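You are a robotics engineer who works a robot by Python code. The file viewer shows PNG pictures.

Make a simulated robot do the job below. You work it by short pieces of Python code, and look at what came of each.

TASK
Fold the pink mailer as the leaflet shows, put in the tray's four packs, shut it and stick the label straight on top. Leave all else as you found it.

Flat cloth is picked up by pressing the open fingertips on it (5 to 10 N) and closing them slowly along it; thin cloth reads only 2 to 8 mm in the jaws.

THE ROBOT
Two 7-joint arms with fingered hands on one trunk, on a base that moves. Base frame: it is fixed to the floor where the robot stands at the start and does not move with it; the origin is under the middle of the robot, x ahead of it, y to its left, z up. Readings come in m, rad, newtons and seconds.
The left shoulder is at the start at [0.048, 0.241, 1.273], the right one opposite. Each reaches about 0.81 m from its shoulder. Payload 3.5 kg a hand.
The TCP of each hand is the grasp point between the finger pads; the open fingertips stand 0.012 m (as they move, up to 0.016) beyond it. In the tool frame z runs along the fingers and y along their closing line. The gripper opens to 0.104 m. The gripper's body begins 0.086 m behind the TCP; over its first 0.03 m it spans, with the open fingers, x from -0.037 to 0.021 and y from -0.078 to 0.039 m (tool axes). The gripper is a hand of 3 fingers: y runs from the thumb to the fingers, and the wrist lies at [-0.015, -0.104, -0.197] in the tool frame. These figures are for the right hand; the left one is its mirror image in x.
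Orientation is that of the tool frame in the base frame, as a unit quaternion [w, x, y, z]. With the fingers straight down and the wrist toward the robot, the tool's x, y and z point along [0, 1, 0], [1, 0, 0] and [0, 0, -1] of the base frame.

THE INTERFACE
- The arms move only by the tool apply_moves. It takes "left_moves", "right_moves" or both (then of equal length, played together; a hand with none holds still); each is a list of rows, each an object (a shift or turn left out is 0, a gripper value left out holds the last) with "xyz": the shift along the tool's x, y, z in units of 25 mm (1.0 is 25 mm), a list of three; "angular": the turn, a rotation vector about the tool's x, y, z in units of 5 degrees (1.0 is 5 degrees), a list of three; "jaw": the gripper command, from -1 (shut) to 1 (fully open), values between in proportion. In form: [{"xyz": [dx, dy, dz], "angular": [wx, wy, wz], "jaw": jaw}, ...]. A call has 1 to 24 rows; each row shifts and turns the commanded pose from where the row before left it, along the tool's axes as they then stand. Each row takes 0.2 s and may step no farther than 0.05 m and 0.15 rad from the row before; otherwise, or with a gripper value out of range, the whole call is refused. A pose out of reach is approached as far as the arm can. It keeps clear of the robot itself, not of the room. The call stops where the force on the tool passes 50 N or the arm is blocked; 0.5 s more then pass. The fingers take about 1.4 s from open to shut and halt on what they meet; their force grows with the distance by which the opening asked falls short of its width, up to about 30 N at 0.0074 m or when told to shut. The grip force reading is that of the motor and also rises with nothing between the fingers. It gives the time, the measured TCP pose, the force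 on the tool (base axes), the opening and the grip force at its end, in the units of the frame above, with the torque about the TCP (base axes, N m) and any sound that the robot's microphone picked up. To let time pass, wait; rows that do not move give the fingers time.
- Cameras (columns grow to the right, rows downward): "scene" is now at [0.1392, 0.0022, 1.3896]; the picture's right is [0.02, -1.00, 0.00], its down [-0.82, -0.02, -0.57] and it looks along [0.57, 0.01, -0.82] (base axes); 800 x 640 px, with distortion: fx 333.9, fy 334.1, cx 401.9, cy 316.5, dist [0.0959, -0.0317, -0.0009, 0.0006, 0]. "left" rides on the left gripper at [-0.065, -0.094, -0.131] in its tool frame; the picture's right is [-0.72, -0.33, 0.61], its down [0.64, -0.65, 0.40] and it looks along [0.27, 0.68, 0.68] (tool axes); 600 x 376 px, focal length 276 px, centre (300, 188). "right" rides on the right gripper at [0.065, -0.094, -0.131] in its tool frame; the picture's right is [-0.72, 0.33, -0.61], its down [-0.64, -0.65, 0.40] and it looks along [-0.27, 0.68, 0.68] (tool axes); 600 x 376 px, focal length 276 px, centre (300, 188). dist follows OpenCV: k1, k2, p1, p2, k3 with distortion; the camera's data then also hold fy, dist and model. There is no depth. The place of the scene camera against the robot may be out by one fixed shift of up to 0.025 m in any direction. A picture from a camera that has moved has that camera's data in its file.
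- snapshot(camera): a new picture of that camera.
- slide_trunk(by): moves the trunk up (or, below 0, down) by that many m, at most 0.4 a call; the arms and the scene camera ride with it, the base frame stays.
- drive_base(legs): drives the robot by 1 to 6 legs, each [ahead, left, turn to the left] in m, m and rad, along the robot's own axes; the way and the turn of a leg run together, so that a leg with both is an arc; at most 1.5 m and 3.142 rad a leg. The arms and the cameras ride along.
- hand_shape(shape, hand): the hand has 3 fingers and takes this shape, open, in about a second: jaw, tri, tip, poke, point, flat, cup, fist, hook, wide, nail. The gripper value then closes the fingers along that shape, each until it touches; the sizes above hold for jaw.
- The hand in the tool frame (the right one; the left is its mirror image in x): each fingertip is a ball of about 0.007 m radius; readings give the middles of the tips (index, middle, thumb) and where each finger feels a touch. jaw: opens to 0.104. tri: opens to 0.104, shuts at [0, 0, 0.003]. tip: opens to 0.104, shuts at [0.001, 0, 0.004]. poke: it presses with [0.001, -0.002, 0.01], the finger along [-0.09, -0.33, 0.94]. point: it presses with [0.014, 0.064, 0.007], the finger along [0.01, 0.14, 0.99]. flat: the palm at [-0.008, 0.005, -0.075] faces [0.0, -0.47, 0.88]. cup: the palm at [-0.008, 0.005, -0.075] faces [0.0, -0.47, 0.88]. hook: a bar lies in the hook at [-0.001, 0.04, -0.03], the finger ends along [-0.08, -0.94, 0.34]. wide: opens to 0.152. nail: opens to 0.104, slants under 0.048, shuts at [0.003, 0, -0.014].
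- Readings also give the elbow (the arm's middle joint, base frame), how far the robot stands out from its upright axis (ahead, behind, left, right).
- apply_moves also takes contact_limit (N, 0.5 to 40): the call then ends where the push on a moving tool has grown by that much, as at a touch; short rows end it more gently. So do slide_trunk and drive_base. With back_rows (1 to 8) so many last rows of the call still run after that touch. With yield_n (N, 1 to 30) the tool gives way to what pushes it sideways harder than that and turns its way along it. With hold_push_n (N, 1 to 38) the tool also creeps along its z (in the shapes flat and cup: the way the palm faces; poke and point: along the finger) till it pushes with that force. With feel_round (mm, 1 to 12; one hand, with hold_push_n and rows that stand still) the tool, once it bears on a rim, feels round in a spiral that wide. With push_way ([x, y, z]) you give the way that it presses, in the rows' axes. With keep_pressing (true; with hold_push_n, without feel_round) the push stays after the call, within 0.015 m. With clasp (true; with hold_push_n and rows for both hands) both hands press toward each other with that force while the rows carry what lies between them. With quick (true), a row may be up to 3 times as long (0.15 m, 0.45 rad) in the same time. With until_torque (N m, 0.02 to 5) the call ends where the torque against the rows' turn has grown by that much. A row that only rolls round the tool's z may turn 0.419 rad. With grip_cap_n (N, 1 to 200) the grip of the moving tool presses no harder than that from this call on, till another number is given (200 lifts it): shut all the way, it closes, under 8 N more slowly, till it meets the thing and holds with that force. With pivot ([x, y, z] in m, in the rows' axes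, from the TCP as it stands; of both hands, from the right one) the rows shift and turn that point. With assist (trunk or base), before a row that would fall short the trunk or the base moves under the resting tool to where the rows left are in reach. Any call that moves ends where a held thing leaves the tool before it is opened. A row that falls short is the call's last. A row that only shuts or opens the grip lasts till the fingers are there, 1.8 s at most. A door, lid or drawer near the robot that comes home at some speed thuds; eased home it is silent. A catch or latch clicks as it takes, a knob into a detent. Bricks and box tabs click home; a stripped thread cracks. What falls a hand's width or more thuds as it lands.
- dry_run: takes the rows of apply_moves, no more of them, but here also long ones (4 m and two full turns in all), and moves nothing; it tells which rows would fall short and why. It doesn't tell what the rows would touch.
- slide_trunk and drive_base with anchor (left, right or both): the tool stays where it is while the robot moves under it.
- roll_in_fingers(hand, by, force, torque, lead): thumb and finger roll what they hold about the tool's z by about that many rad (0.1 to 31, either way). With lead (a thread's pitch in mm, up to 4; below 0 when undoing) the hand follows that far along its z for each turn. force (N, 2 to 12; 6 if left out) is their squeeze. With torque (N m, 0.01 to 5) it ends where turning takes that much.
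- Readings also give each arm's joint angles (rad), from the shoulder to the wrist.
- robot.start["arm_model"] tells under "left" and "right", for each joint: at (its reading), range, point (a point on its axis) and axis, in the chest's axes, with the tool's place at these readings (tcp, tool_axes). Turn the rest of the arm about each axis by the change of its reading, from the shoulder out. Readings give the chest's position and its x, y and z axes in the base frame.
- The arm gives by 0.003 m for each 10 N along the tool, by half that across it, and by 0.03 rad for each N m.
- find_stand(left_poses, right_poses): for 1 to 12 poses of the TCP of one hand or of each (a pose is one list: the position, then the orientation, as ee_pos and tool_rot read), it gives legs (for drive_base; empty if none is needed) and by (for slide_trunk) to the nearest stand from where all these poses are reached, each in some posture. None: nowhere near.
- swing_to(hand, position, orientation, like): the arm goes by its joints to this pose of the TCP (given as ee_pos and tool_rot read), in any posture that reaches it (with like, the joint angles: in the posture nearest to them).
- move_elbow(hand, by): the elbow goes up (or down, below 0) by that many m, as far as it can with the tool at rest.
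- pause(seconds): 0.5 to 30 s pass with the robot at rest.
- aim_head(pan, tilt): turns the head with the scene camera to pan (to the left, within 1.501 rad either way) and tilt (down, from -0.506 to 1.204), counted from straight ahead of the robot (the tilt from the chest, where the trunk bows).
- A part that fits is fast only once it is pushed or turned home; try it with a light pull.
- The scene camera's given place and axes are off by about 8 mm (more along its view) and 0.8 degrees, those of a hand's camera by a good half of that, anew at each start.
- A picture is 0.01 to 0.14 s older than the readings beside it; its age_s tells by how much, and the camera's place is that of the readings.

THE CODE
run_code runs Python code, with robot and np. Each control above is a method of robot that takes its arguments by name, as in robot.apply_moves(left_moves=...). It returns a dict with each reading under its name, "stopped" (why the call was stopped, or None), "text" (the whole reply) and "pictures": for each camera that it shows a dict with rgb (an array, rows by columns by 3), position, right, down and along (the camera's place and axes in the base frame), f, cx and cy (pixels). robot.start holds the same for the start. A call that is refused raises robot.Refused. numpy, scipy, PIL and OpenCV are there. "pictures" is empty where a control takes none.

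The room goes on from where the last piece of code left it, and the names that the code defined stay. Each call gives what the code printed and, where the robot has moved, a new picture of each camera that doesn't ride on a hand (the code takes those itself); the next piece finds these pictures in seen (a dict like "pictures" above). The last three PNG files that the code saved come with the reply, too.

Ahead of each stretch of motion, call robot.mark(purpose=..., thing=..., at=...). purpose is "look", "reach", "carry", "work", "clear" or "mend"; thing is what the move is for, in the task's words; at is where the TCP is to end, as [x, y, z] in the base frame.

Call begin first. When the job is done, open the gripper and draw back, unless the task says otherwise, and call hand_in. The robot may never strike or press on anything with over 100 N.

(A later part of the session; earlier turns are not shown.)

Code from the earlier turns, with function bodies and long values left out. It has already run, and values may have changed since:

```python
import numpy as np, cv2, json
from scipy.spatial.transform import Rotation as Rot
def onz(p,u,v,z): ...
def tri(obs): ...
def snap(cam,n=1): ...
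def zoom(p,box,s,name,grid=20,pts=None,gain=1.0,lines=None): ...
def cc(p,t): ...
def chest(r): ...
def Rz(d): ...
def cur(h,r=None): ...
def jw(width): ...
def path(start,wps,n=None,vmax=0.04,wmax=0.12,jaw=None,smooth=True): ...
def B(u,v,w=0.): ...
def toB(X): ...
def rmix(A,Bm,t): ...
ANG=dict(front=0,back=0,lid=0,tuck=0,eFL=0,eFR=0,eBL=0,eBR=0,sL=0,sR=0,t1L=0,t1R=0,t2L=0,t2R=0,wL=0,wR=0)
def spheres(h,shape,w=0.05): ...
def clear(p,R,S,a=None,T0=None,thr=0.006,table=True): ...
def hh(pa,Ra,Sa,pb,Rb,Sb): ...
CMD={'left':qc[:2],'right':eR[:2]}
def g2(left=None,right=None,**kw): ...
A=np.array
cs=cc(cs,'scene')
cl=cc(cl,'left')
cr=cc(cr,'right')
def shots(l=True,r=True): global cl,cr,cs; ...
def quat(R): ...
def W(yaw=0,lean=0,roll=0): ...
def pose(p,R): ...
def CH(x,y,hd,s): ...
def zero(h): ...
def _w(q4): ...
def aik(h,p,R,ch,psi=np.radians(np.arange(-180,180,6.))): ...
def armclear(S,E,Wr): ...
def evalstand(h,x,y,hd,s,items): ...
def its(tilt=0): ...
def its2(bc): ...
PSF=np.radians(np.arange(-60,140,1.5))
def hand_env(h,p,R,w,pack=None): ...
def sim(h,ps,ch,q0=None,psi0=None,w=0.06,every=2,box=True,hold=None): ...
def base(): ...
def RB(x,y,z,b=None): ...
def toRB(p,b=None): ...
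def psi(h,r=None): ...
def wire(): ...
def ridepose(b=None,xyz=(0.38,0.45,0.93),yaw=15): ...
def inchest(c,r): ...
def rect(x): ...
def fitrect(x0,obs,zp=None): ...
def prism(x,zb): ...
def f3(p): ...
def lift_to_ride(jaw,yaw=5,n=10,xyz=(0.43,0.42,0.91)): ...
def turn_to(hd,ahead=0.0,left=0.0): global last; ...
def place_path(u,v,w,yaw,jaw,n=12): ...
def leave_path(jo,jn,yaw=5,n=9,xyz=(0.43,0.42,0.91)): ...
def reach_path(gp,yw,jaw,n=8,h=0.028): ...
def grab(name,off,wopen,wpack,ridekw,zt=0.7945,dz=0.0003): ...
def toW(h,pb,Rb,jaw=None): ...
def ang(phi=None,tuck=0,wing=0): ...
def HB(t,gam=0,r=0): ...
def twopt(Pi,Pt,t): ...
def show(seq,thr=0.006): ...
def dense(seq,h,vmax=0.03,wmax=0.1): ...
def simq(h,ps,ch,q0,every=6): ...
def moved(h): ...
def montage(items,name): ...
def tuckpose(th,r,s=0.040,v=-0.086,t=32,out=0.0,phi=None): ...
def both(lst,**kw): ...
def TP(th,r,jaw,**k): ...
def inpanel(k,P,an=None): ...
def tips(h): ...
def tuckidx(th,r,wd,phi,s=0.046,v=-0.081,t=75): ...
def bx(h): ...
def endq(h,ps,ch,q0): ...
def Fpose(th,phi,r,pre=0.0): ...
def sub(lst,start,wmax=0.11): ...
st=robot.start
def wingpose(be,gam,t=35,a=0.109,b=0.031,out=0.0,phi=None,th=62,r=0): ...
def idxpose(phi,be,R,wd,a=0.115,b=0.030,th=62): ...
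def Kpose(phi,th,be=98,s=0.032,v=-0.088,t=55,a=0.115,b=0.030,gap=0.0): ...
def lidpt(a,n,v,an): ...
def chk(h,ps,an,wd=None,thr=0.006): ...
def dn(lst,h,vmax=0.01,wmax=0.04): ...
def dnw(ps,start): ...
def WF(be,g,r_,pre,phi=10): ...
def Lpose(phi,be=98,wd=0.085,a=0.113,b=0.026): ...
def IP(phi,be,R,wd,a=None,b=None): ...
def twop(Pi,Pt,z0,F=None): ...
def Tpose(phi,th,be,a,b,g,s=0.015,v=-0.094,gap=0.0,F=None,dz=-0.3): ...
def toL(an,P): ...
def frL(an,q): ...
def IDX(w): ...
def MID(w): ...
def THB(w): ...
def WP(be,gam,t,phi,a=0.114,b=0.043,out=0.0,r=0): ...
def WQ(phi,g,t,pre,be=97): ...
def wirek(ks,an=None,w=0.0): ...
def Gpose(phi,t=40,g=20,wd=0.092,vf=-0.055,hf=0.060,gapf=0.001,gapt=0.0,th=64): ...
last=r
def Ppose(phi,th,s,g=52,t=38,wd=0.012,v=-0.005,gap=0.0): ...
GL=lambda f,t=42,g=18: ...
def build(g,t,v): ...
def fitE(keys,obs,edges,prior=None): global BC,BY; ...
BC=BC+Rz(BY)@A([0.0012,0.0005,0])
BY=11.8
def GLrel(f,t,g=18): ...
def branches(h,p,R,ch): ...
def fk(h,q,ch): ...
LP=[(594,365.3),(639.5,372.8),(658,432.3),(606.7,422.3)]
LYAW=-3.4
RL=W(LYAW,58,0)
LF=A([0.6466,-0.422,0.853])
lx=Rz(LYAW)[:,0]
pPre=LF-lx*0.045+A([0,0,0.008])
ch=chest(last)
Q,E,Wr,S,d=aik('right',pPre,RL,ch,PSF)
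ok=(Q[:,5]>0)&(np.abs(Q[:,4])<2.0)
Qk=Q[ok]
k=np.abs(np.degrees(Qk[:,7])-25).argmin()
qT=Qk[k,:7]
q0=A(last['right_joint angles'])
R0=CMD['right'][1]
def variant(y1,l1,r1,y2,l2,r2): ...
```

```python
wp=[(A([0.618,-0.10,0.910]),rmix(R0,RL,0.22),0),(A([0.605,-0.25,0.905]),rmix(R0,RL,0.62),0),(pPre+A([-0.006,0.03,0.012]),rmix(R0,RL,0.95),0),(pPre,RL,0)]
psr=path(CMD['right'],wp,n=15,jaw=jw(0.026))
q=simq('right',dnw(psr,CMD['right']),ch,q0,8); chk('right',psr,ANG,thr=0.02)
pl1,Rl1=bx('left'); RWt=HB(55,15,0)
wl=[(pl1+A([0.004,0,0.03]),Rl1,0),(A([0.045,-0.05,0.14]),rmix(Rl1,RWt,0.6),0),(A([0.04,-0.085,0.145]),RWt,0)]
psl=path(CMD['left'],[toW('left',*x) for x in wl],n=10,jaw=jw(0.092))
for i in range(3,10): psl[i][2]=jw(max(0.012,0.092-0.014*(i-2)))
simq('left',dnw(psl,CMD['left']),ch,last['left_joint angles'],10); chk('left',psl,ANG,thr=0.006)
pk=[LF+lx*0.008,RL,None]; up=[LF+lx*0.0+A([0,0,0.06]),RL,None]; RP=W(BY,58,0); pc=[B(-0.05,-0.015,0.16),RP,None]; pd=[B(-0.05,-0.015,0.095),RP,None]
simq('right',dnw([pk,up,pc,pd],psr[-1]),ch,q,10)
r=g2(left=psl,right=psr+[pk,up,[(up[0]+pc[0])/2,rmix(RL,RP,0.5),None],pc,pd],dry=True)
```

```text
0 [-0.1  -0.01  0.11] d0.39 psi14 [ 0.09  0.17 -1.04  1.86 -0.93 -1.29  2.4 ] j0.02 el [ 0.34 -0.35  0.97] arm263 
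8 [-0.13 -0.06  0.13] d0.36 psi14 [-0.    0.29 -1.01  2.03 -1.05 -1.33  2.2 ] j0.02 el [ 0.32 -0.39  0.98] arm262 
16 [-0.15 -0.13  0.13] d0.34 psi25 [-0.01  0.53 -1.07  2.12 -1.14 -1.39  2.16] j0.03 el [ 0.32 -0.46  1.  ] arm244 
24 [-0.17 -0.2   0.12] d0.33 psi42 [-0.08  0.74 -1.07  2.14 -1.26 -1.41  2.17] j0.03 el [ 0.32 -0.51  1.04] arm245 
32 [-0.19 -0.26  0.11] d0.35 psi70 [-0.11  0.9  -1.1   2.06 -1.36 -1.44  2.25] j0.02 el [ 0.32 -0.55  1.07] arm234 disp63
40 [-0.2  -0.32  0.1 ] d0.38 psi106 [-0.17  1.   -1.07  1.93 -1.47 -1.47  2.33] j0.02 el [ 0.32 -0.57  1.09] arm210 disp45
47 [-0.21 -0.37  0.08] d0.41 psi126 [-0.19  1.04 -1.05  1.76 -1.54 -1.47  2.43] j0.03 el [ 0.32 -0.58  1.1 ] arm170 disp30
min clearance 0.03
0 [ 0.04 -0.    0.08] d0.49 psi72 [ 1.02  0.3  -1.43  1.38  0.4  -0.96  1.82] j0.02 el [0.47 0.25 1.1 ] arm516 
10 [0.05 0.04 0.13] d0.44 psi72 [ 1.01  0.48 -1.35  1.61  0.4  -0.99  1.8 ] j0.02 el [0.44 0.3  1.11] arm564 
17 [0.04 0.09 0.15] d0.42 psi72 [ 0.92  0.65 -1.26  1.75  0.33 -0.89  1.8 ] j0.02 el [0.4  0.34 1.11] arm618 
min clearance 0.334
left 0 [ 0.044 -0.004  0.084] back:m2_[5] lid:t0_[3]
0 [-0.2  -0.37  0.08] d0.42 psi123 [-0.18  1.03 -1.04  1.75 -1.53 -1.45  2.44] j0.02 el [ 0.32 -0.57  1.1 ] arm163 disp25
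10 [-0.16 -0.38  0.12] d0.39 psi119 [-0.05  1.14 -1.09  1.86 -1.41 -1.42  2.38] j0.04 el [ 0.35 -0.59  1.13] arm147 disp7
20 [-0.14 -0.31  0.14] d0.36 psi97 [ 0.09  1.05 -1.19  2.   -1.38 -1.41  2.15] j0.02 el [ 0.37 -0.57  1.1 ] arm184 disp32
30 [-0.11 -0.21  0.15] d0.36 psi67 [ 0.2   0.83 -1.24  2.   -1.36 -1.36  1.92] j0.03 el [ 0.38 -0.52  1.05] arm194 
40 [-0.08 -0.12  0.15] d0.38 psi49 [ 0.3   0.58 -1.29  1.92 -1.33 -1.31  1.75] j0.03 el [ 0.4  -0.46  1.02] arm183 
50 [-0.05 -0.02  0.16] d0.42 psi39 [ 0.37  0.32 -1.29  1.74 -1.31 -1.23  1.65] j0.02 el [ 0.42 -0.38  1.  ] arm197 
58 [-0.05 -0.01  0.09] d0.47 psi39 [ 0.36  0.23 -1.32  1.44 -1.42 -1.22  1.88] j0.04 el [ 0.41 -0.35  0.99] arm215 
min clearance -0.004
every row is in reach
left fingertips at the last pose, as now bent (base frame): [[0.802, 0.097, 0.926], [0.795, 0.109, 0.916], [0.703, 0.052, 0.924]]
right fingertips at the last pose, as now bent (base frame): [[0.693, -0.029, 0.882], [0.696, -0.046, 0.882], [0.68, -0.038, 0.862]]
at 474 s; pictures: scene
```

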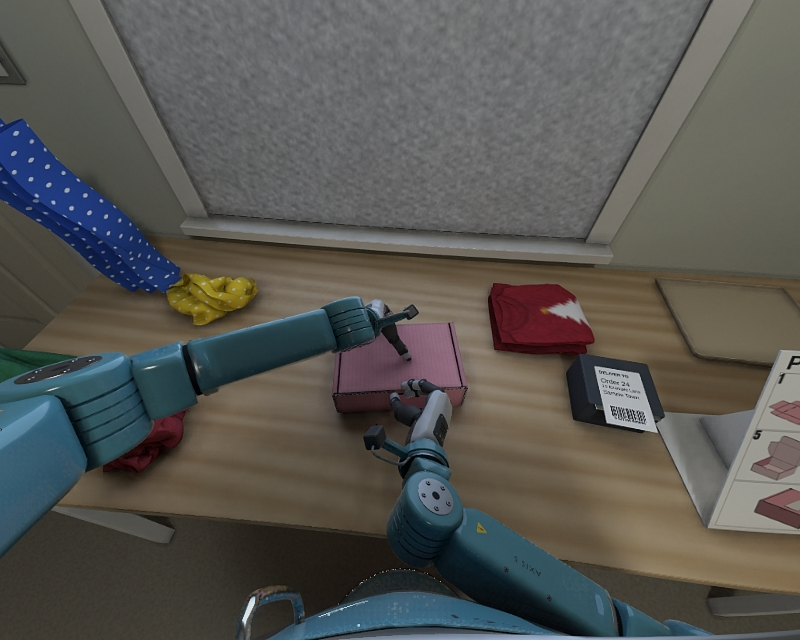

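```python
robot.mark(purpose='reach',thing="label",at=pPre.tolist())
r=g2(left=psl,right=psr)
shots(); cL0=cs; cR0=cr
zoom(cs,(325,305,480,420),6.4,'a.png',gain=1.4,grid=10)
zoom(cr,(0,0,600,376),1.7,'b.png',grid=50,gain=1.2)
zoom(cl,(0,0,600,376),1.7,'c.png',grid=50,gain=1.2)
```

```text
t 478.4 stopped: None
left [0.752  0.0785 0.926 ] [0.259, 0.498, 0.813, -0.156] F [0.9, 0.1, 0.5] M [0.0, 0.02, -0.01] w 0.0131 gf 0.1 q [0.988, 0.668, -1.354, 1.763, 0.318, -0.881, 1.885]
right [ 0.6029 -0.4179  0.8611] [0.352, 0.638, 0.598, 0.333] F [0.2, -0.6, 0.5] M [0.0, -0.03, -0.03] w 0.0254 gf 0.0 q [-0.159, 1.051, -1.094, 1.772, -1.515, -1.499, 2.429]
  * left joints allow a turn about the tool's z of [2.443, -2.618]
  * right joints allow a turn about the tool's z of [3.142, -1.92]
at 478 s; pictures: scene, a.png, b.png, c.png
```

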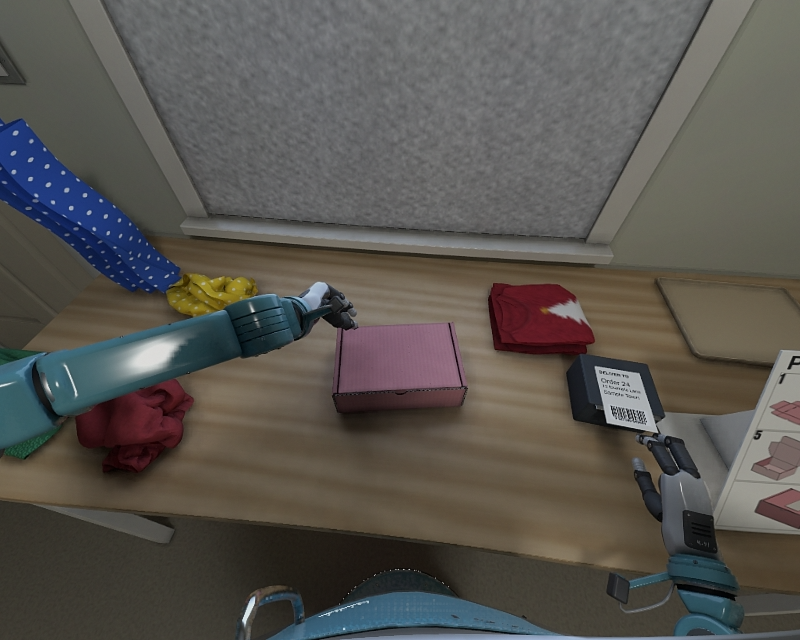

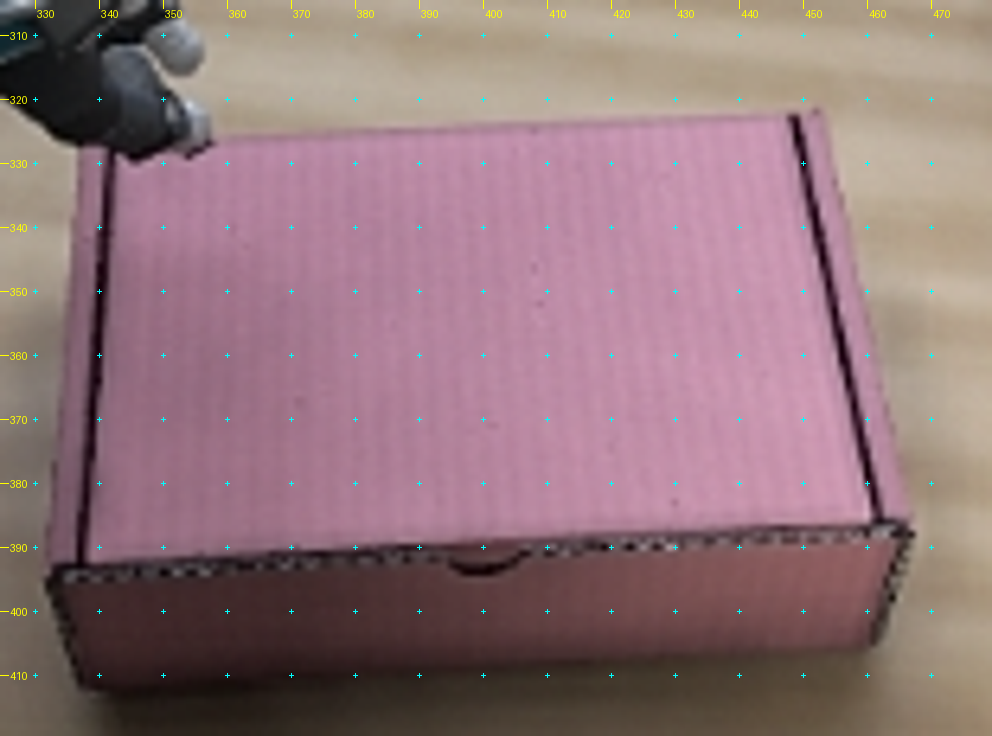

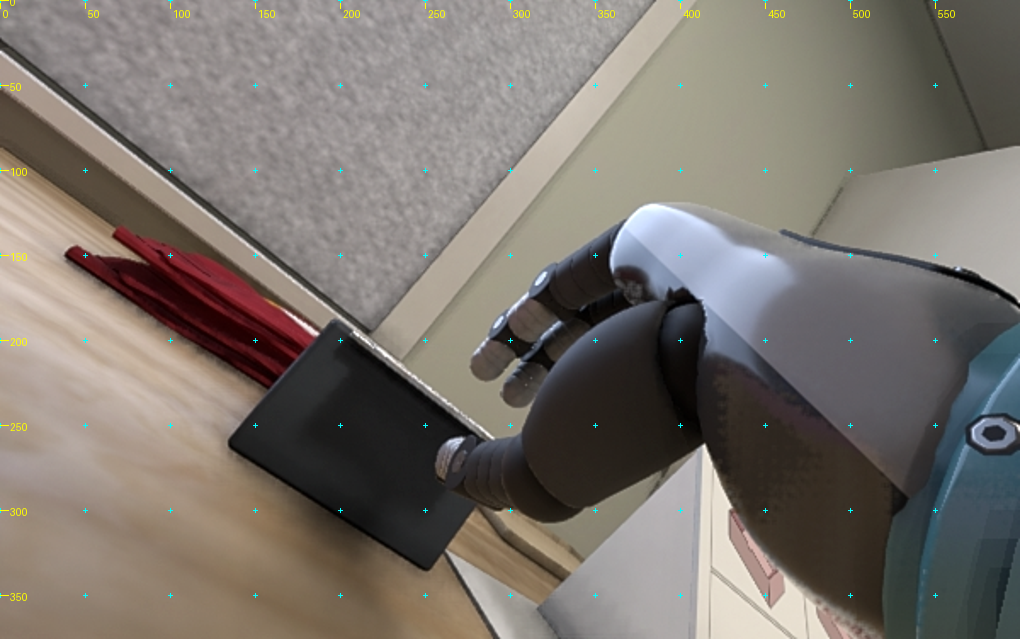

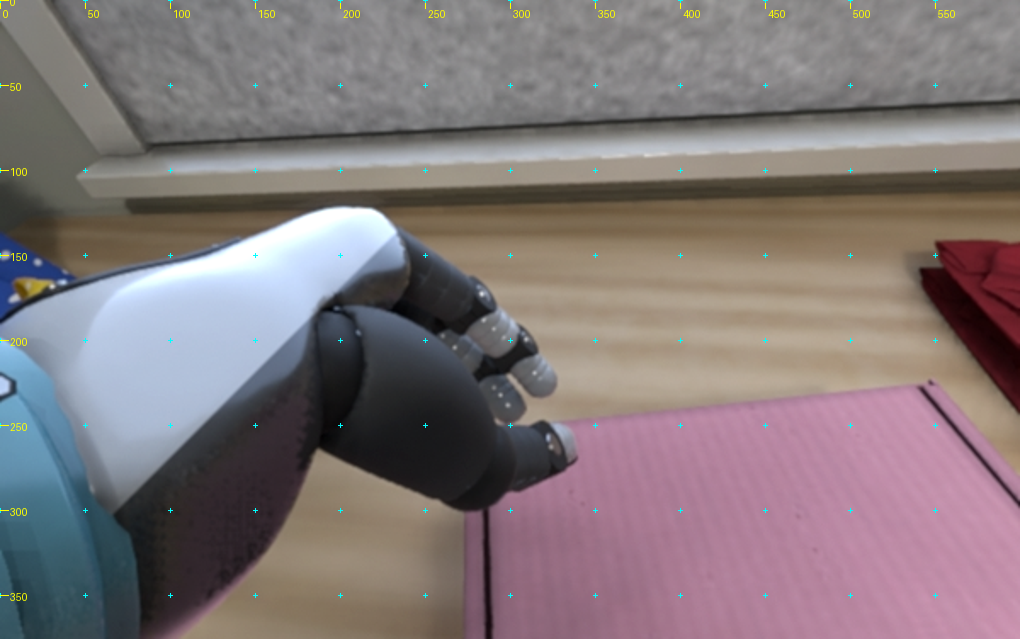

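```python
zoom(cr,(170,170,320,290),6.5,'b.png',grid=10,gain=1.6,lines=[[onz(cs,u,v,0.853) for u,v in LP+[LP[0]]]])
zoom(cr,(170,170,320,290),6.5,'c.png',grid=10,gain=1.6)
print(cr['position'])
zoom(cs,(585,395,695,495),9,'a.png',gain=1.3,grid=10,pts=tips('right'))
```

```text
[ 0.4399 -0.3454  0.8571]
at 478 s; pictures: b.png, c.png, a.png
```

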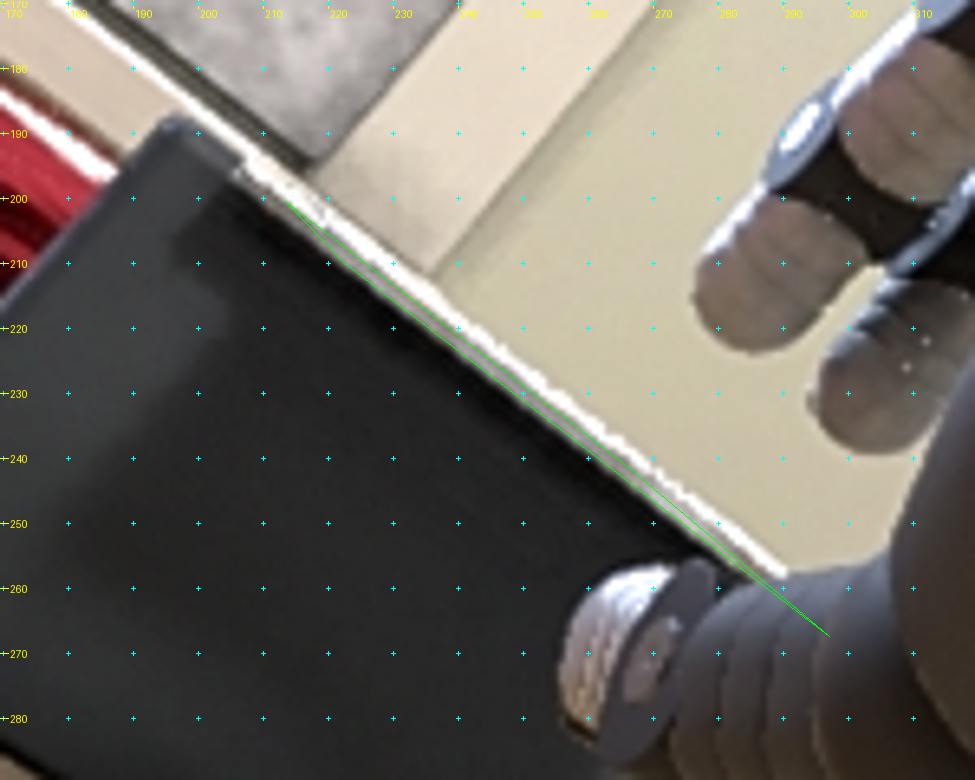

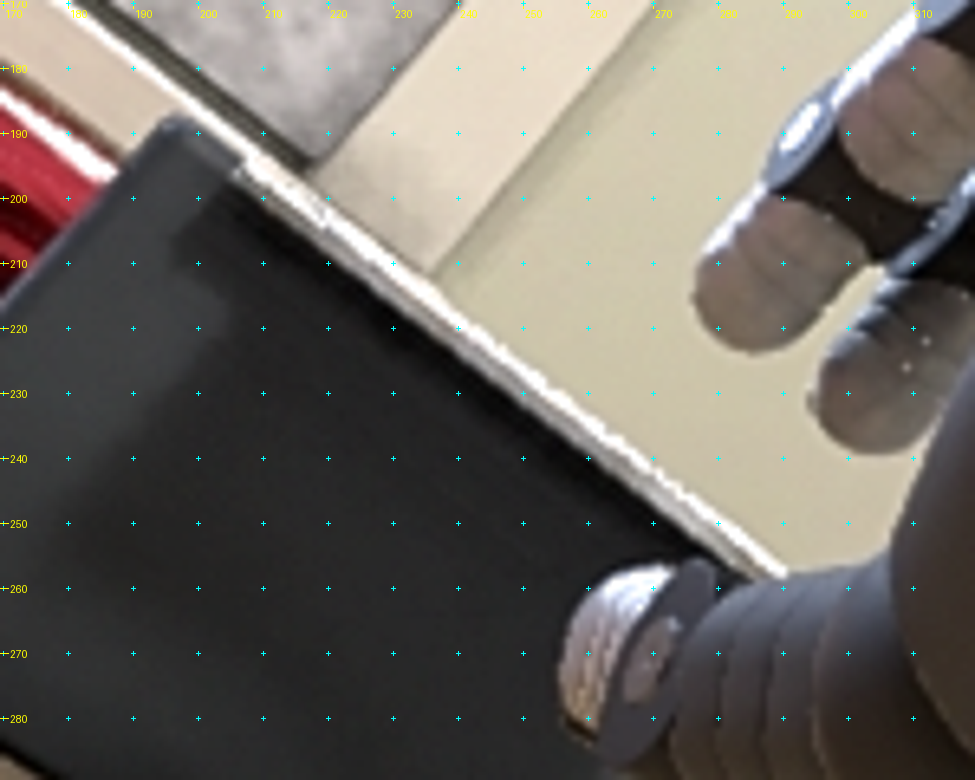

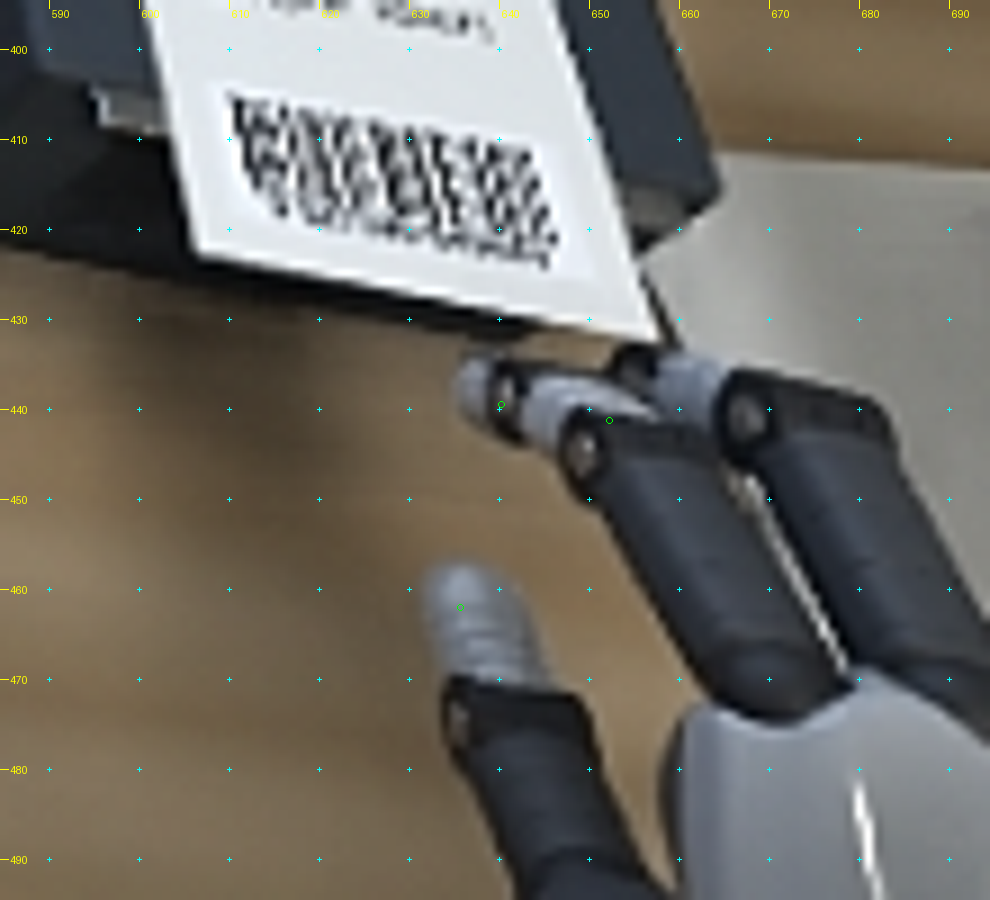

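```python
PLb=np.array([onz(cs,u,v,0.855) for u,v in LP]); LF=(PLb[2]+PLb[3])/2; print(LF)
Pp=LF+lx*0.0155; pK=Pp-RL@A([-0.001,-0.001,0.0035]); print(pK)
p0_=CMD['right'][0]
psr=[[p0_+(pK-p0_)*A([k,k,min(1,k*1.6)]),RL,j] for k,j in[(0.25,jw(0.026)),(0.6,jw(0.026)),(0.9,jw(0.020)),(1.0,jw(0.016)),(1.0,-1),(1.0,-1)]]
robot.mark(purpose='reach',thing="label",at=pK.tolist())
r=g2(right=psr,grip_cap_n=12)
shots(l=False)
zoom(cr,(150,140,350,300),4.9,'b.png',grid=10,gain=1.6)
zoom(cs,(560,340,695,475),7.3,'a.png',gain=1.3,grid=10,lines=[list(PLb)+[PLb[0]]])
```

```text
[ 0.6457 -0.4202  0.855 ]
[ 0.6588 -0.42    0.8577]
t 481.0 stopped: None
right [ 0.6606 -0.4184  0.8593] [0.356, 0.638, 0.596, 0.334] F [0.8, -0.7, 5.0] M [-0.05, -0.13, -0.02] w 0.0033 gf 12.1 q [-0.044, 1.012, -1.045, 1.684, -1.466, -1.361, 2.443]
  * left_mean force [0.46, 0.09, -0.3]
  * right_mean force [0.51, -0.57, 4.14]
  * right_touch [[0.0058, 0.0033, 0.0056], [-0.0121, 0.0037, 0.008], [0.0017, -0.0013, -0.0039]]
  * right joints allow a turn about the tool's z of [3.316, -1.92]
at 481 s; pictures: scene, b.png, a.png
```

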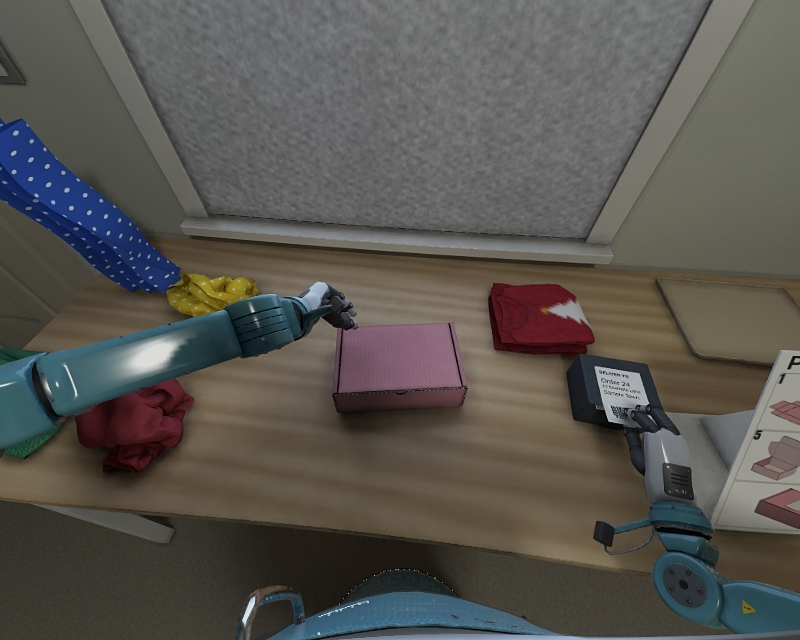

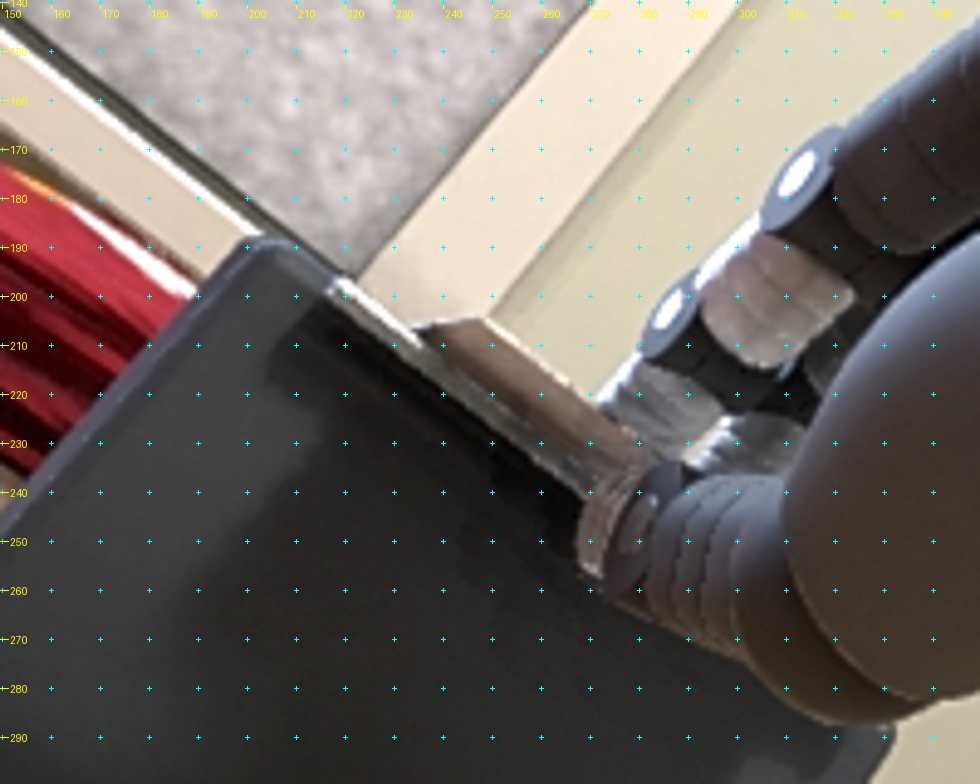

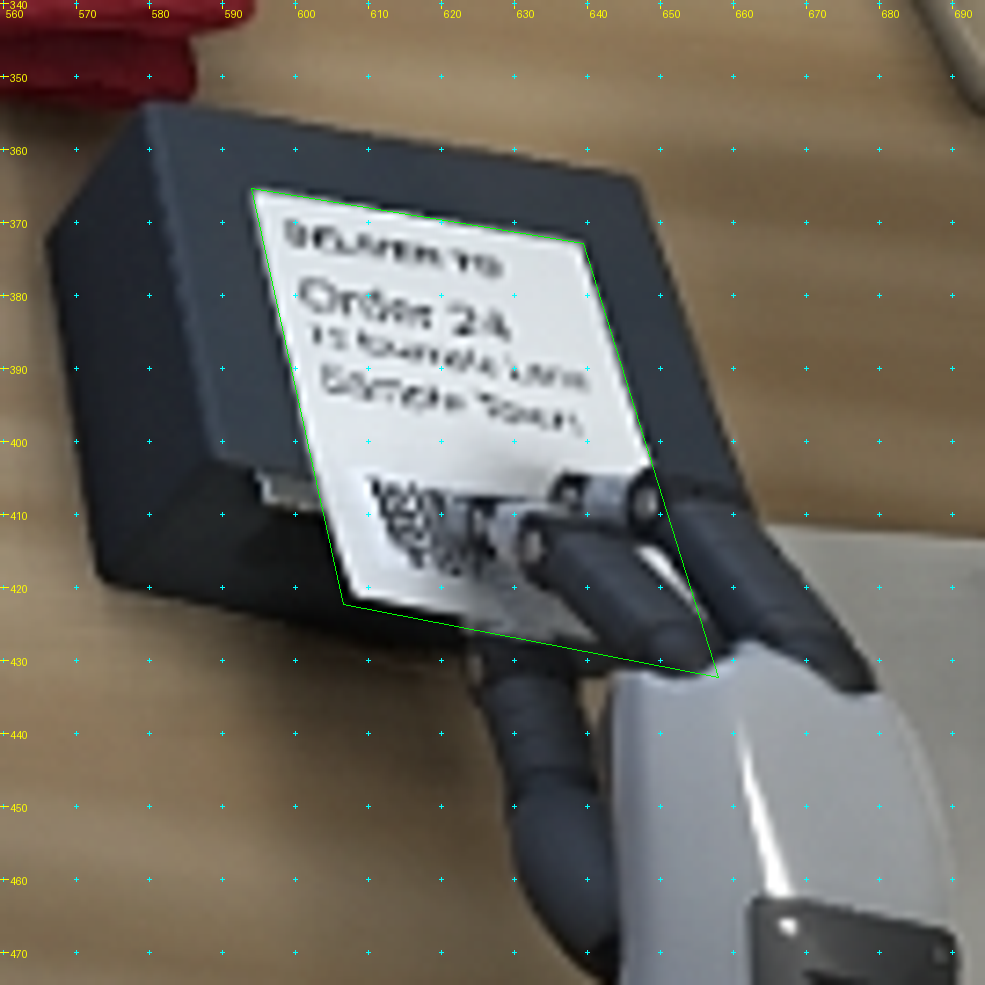

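```python
p0_=CMD['right'][0]
psr=[[p0_+lx*dx+A([0,0,dz]),RL,-1] for dx,dz in[(0.0005,0.005),(0.003,0.014),(0.006,0.025),(0.010,0.037),(0.014,0.049),(0.017,0.060),(0.018,0.068)]]
robot.mark(purpose='carry',thing="label",at=psr[-1][0].tolist())
r=g2(right=psr,contact_limit=11)
shots(l=False)
zoom(cr,(50,100,400,376),2.8,'b.png',grid=20,gain=1.4)
zoom(cs,(560,330,720,480),6.2,'a.png',gain=1.3,grid=10,lines=[list(PLb)+[PLb[0]]])
```

```text
t 484.4 stopped: None
right [ 0.6767 -0.4213  0.9257] [0.353, 0.639, 0.598, 0.332] F [0.5, 0.3, 0.5] M [0.01, 0.02, -0.01] w 0.0022 gf 11.7 q [-0.03, 1.197, -1.016, 1.951, -1.328, -1.36, 2.327]
  * right_touch [[0.0061, 0.0016, 0.0033], [-0.0111, 0.0014, 0.0028], [0.0002, 0.0002, 0.0015]]
  * right joints allow a turn about the tool's z of [3.491, -1.92]
at 484 s; pictures: scene, b.png, a.png
```

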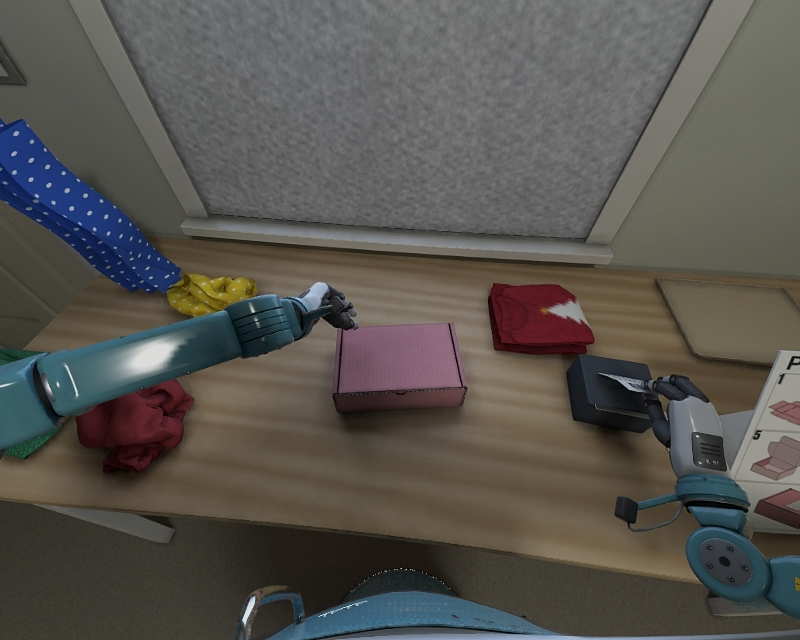

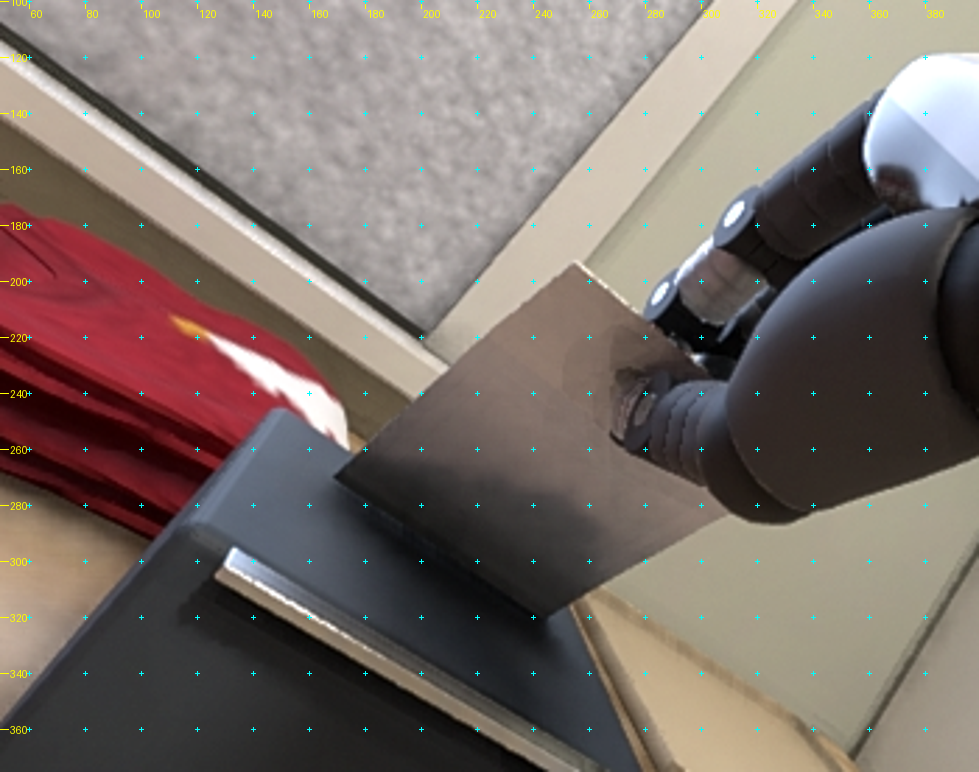

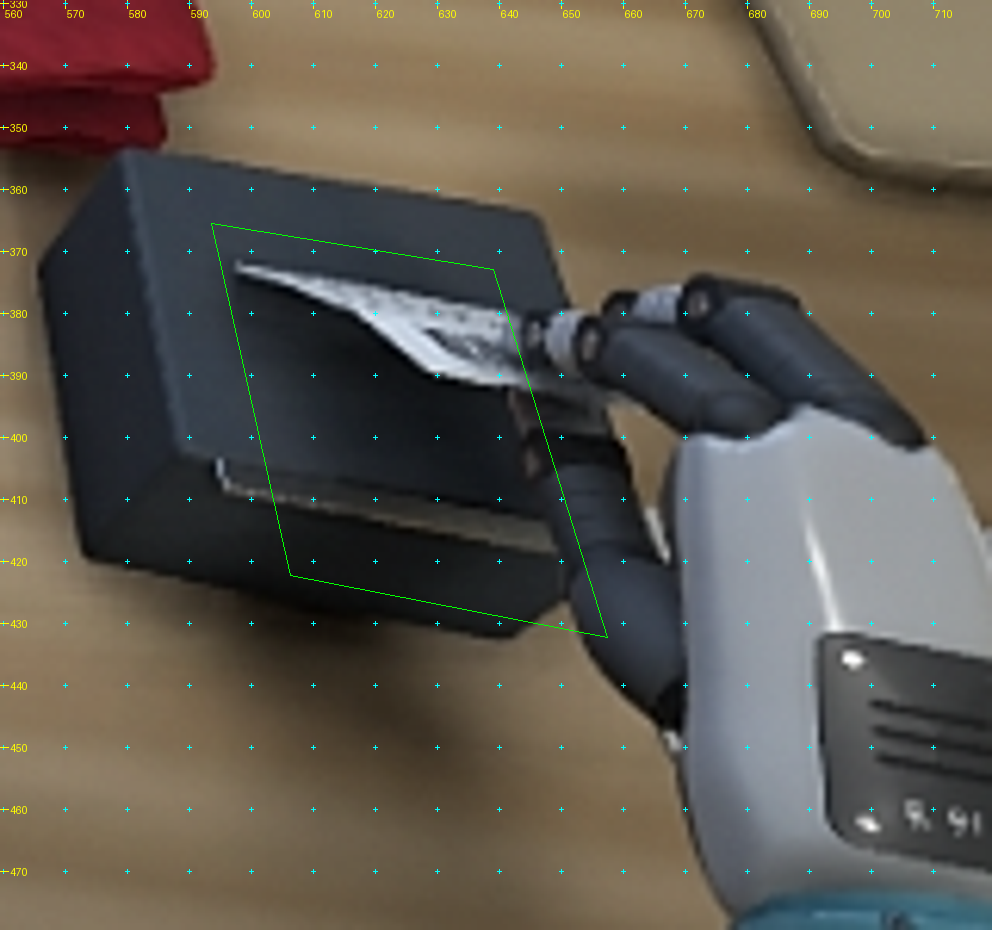

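```python
FLc,e1=tri([(cr,169,270),(cs,597.5,372)]); NLc,e2=tri([(cr,255.5,193),(cs,629,390)]); print(FLc,e1,NLc,e2,np.linalg.norm(FLc-NLc))
p,R=cur('right'); FRc=onz(cr,245.5,320,FLc[2]); print('far right',FRc,np.linalg.norm(FRc-FLc),np.degrees(np.arctan2(FLc[0]-FRc[0],FLc[1]-FRc[1])))
print('tool',R.T@(FLc-p),R.T@(NLc-p),R.T@(FRc-p))
print('rel',Rz(LYAW).T@(FLc-p),Rz(LYAW).T@(NLc-p))
# box: sub-pixel edges of the lid in the scene picture
cs_=cc(snap('scene',6),'scene'); cl=cc(snap('left',3),'left')
img=cs_['rgb'].astype(float).sum(2)
def darkline(y0,y1,xf,hw=3):
    out=[]
    for y in range(y0,y1):
        x0=int(round(xf(y))); seg=img[y,x0-hw:x0+hw+1]; wgt=np.clip(np.median([seg[0],seg[-1]])*0.92-seg,0,None)
        out.append((x0-hw+(wgt*np.arange(len(seg))).sum()/wgt.sum(),y))
    return np.array(out)
Ll=darkline(332,388,lambda y:341.7+(y-328)*(337-341.7)/(392-328)); Lr=darkline(326,383,lambda y:448.7+(y-322.5)*(461.3-448.7)/(385-322.5))
for nm,L_ in(('left gap',Ll),('right gap',Lr)):
    P=np.array([onz(cs_,u,v,0.857) for u,v in L_]); c=P.mean(0); d=np.linalg.svd(P[:,:2]-c[:2])[2][0]; d*=np.sign(d[0]); print(nm,toB(c).round(4),np.degrees(np.arctan2(d[1],d[0])).round(2))
P=np.array([onz(cs_,u,v,0.858) for u,v in[(357,326),(400,324.3),(448,322.4),(338,392),(390,389.7),(412,388.7),(461,386)]]); print(np.array([toB(x) for x in P]).round(4))
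print(np.degrees(np.arctan2(-(P[0]-P[2])[0],(P[0]-P[2])[1])),np.degrees(np.arctan2(-(P[3]-P[6])[0],(P[3]-P[6])[1])))
```

```text
[ 0.7466 -0.3897  0.8567] [0.0011, 0.0011] [ 0.6649 -0.3835  0.9365] [0.0004, 0.0004] 0.11446465771166232
far right [ 0.7395 -0.4641  0.8567] 0.07474165728551421 5.4550078853959265
tool [ 0.0359 -0.0226  0.0941] [ 0.037   0.0016 -0.0178] [-0.0388 -0.0237  0.0921]
rel [ 0.0679  0.0357 -0.069 ] [-0.0141  0.0371  0.0108]
left gap [-0.0043  0.1126  0.077 ] 11.39
right gap [-0.0051 -0.1155  0.077 ] 11.81
[[ 0.0759  0.0806  0.078 ]
 [ 0.0752 -0.0109  0.078 ]
 [ 0.0745 -0.1144  0.078 ]
 [-0.0763  0.1115  0.078 ]
 [-0.078   0.0172  0.078 ]
 [-0.0784 -0.0232  0.078 ]
 [-0.0781 -0.114   0.078 ]]
11.367251915119741 11.345116007993338
at 484 s; pictures: none, as the robot has not moved
```

```python
BC=BC+Rz(BY)@A([-0.0012,-0.0015,0]); BY=11.45
RP=W(BY,58,0); p0_=CMD['right'][0]; pHv=B(-0.010,-0.003,0.170)
wp=[(p0_+A([0,0.015,0.028]),RL,0),(A([0.70,-0.22,0.962]),rmix(RL,RP,0.6),0),(pHv+A([0,-0.02,0.006]),RP,0),(pHv,RP,0)]
psr=path(CMD['right'],wp,n=16,jaw=-1)
yl=CMD['left']; print(hh(psr[-1][0],psr[-1][1],spheres('right','jaw',0.003),yl[0],yl[1],spheres('left','jaw',0.012)))
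r=g2(right=psr,dry=True)
if 'every row' in r['text']:
    robot.mark(purpose='carry',thing="label",at=pHv.tolist())
    r=g2(right=psr)
    shots()
    zoom(cs,(325,290,480,430),6.4,'a.png',gain=1.3,grid=10)
    zoom(cr,(0,100,400,376),2.5,'b.png',grid=20,gain=1.3)
    zoom(cl,(300,100,600,376),3.3,'c.png',grid=20,gain=1.2)
```

```text
knuck-cam 70
every row is in reach
right fingertips at the last pose, as now bent (base frame): [[0.725, -0.012, 0.952], [0.728, -0.029, 0.952], [0.72, -0.019, 0.944]]
t 488.2 stopped: None
right [ 0.7197 -0.0165  0.9496] [0.31, 0.553, 0.676, 0.375] F [-0.1, 0.2, 0.4] M [0.0, 0.01, -0.01] w 0.0017 gf 11.7 q [0.419, 0.204, -1.196, 1.62, -1.286, -1.134, 1.62]
  * right_touch [[0.0062, 0.0012, 0.003], [-0.0109, 0.0017, 0.0031], [0.0, 0.0, 0.0025]]
  * right joints allow a turn about the tool's z of [0.698, -5.411]
at 488 s; pictures: scene, a.png, b.png, c.png
```

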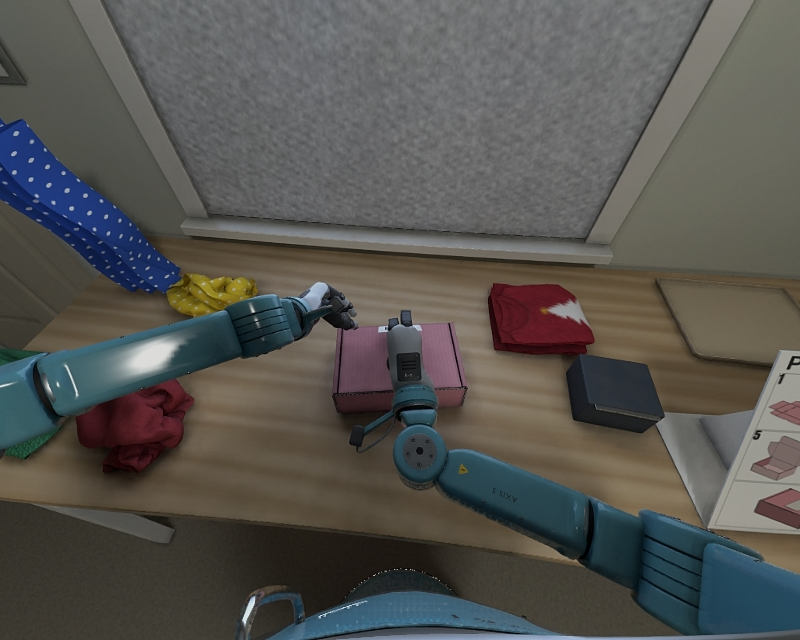

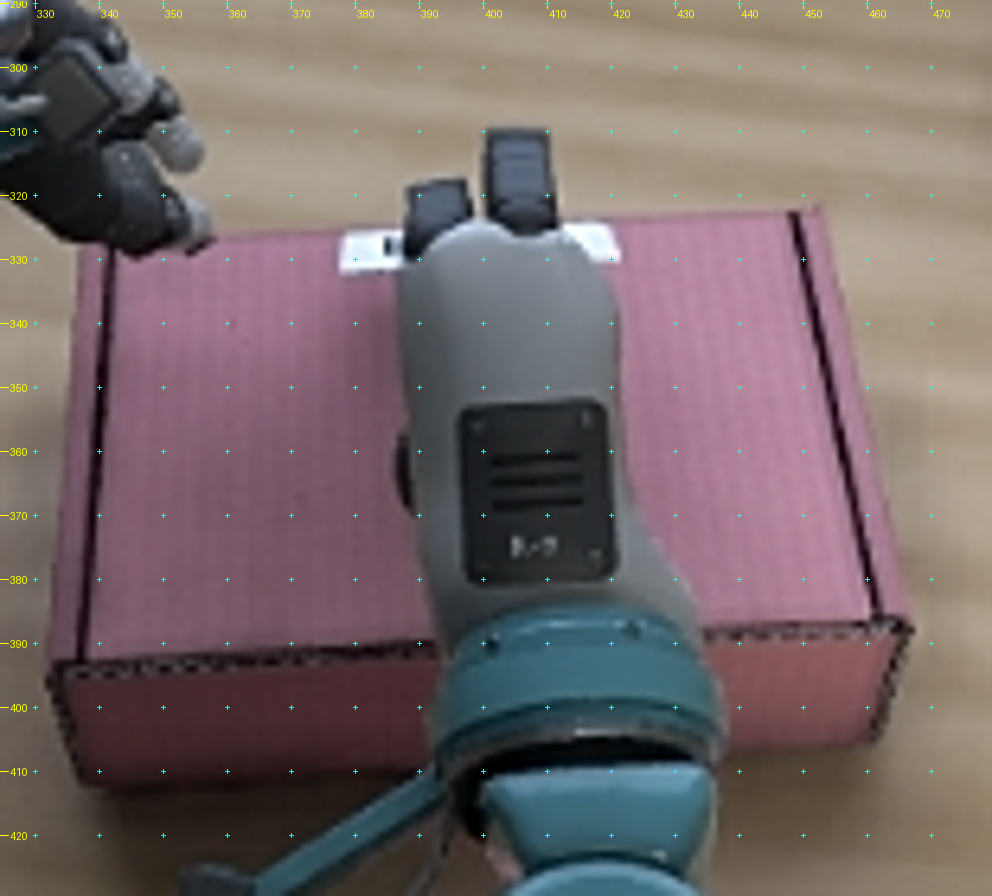

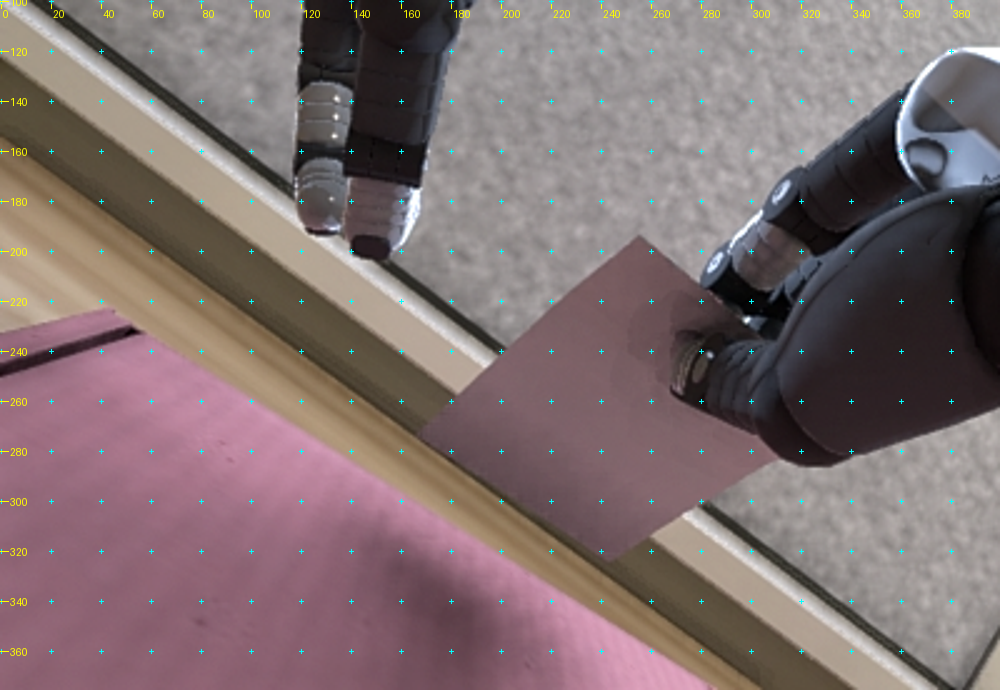

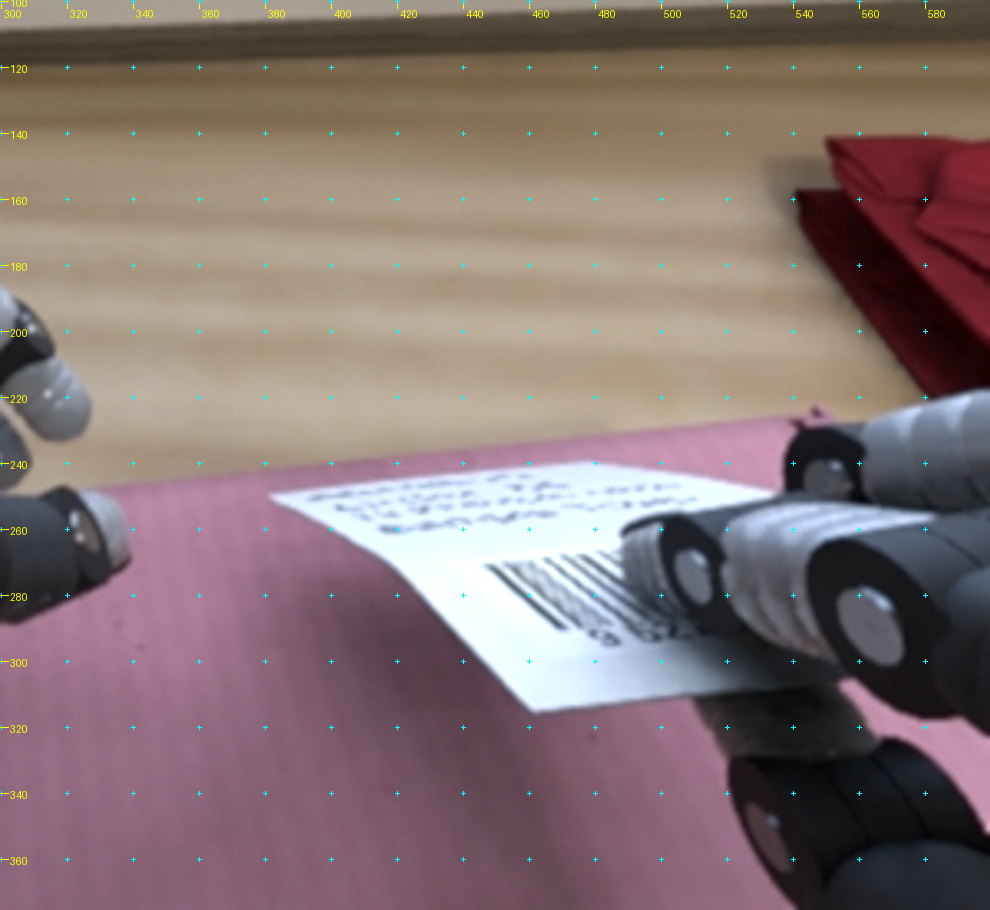

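```python
pts={'FL':[(cl,381,249.5),(cr,167.5,272)],'FR':[(cl,479,239.5),(cr,243.5,324)],'NL':[(cl,461.5,315.5),(cr,255.5,193.5),(cs,377.5,332)],'H1':[(cl,418,272),(cr,221,221)]}
TP={}
for k,o in pts.items(): X,e=tri(o); TP[k]=toB(X); print(k,toB(X).round(4),e)
print('TCP',toB(cur('right')[0]).round(4),'rot err',np.degrees(Rot.from_matrix(cur('right')[1]@RP.T).as_rotvec()).round(2))
d=TP['FL']-TP['FR']; print('far edge yaw',np.degrees(np.arctan2(-d[0],d[1])).round(2),'len',np.linalg.norm(d).round(4))
d=TP['FL']-TP['NL']; print('left edge',np.degrees(np.arcsin(d[1]/np.linalg.norm(d))).round(2),np.linalg.norm(d).round(4),np.linalg.norm(TP['H1']-TP['NL']).round(4),np.linalg.norm(TP['H1']-TP['FL']).round(4))
# lid's back edge as the left camera sees it
print([toB(onz(cl,u,v,0.858)).round(4) for u,v in[(340,246.3),(440,236),(540,226)]])
print([toB(onz(cr,u,v,0.858)).round(4) for u,v in[(56,232),(160,294),(280,372)]])
```

```text
FL [0.0551 0.0364 0.1001] [0.0003, 0.0003]
FR [ 0.0556 -0.0396  0.0988] [0.0005, 0.0005]
NL [-0.0221  0.0364  0.1803] [0.0006, 0.0002, 0.0004]
H1 [0.0078 0.037  0.156 ] [0.0001, 0.0001]
TCP [-0.0097 -0.0008  0.1696] rot err [-0.2  -0.29 -0.16]
far edge yaw 0.34 len 0.0761
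left edge 0.04 0.1113 0.0386 0.0732
[array([0.0754, 0.0642, 0.078 ]), array([ 0.075 , -0.0239,  0.078 ]), array([ 0.0744, -0.1106,  0.078 ])]
[array([0.0685, 0.1137, 0.078 ]), array([0.0736, 0.0278, 0.078 ]), array([ 0.0679, -0.1025,  0.078 ])]
at 488 s; pictures: none, as the robot has not moved
```

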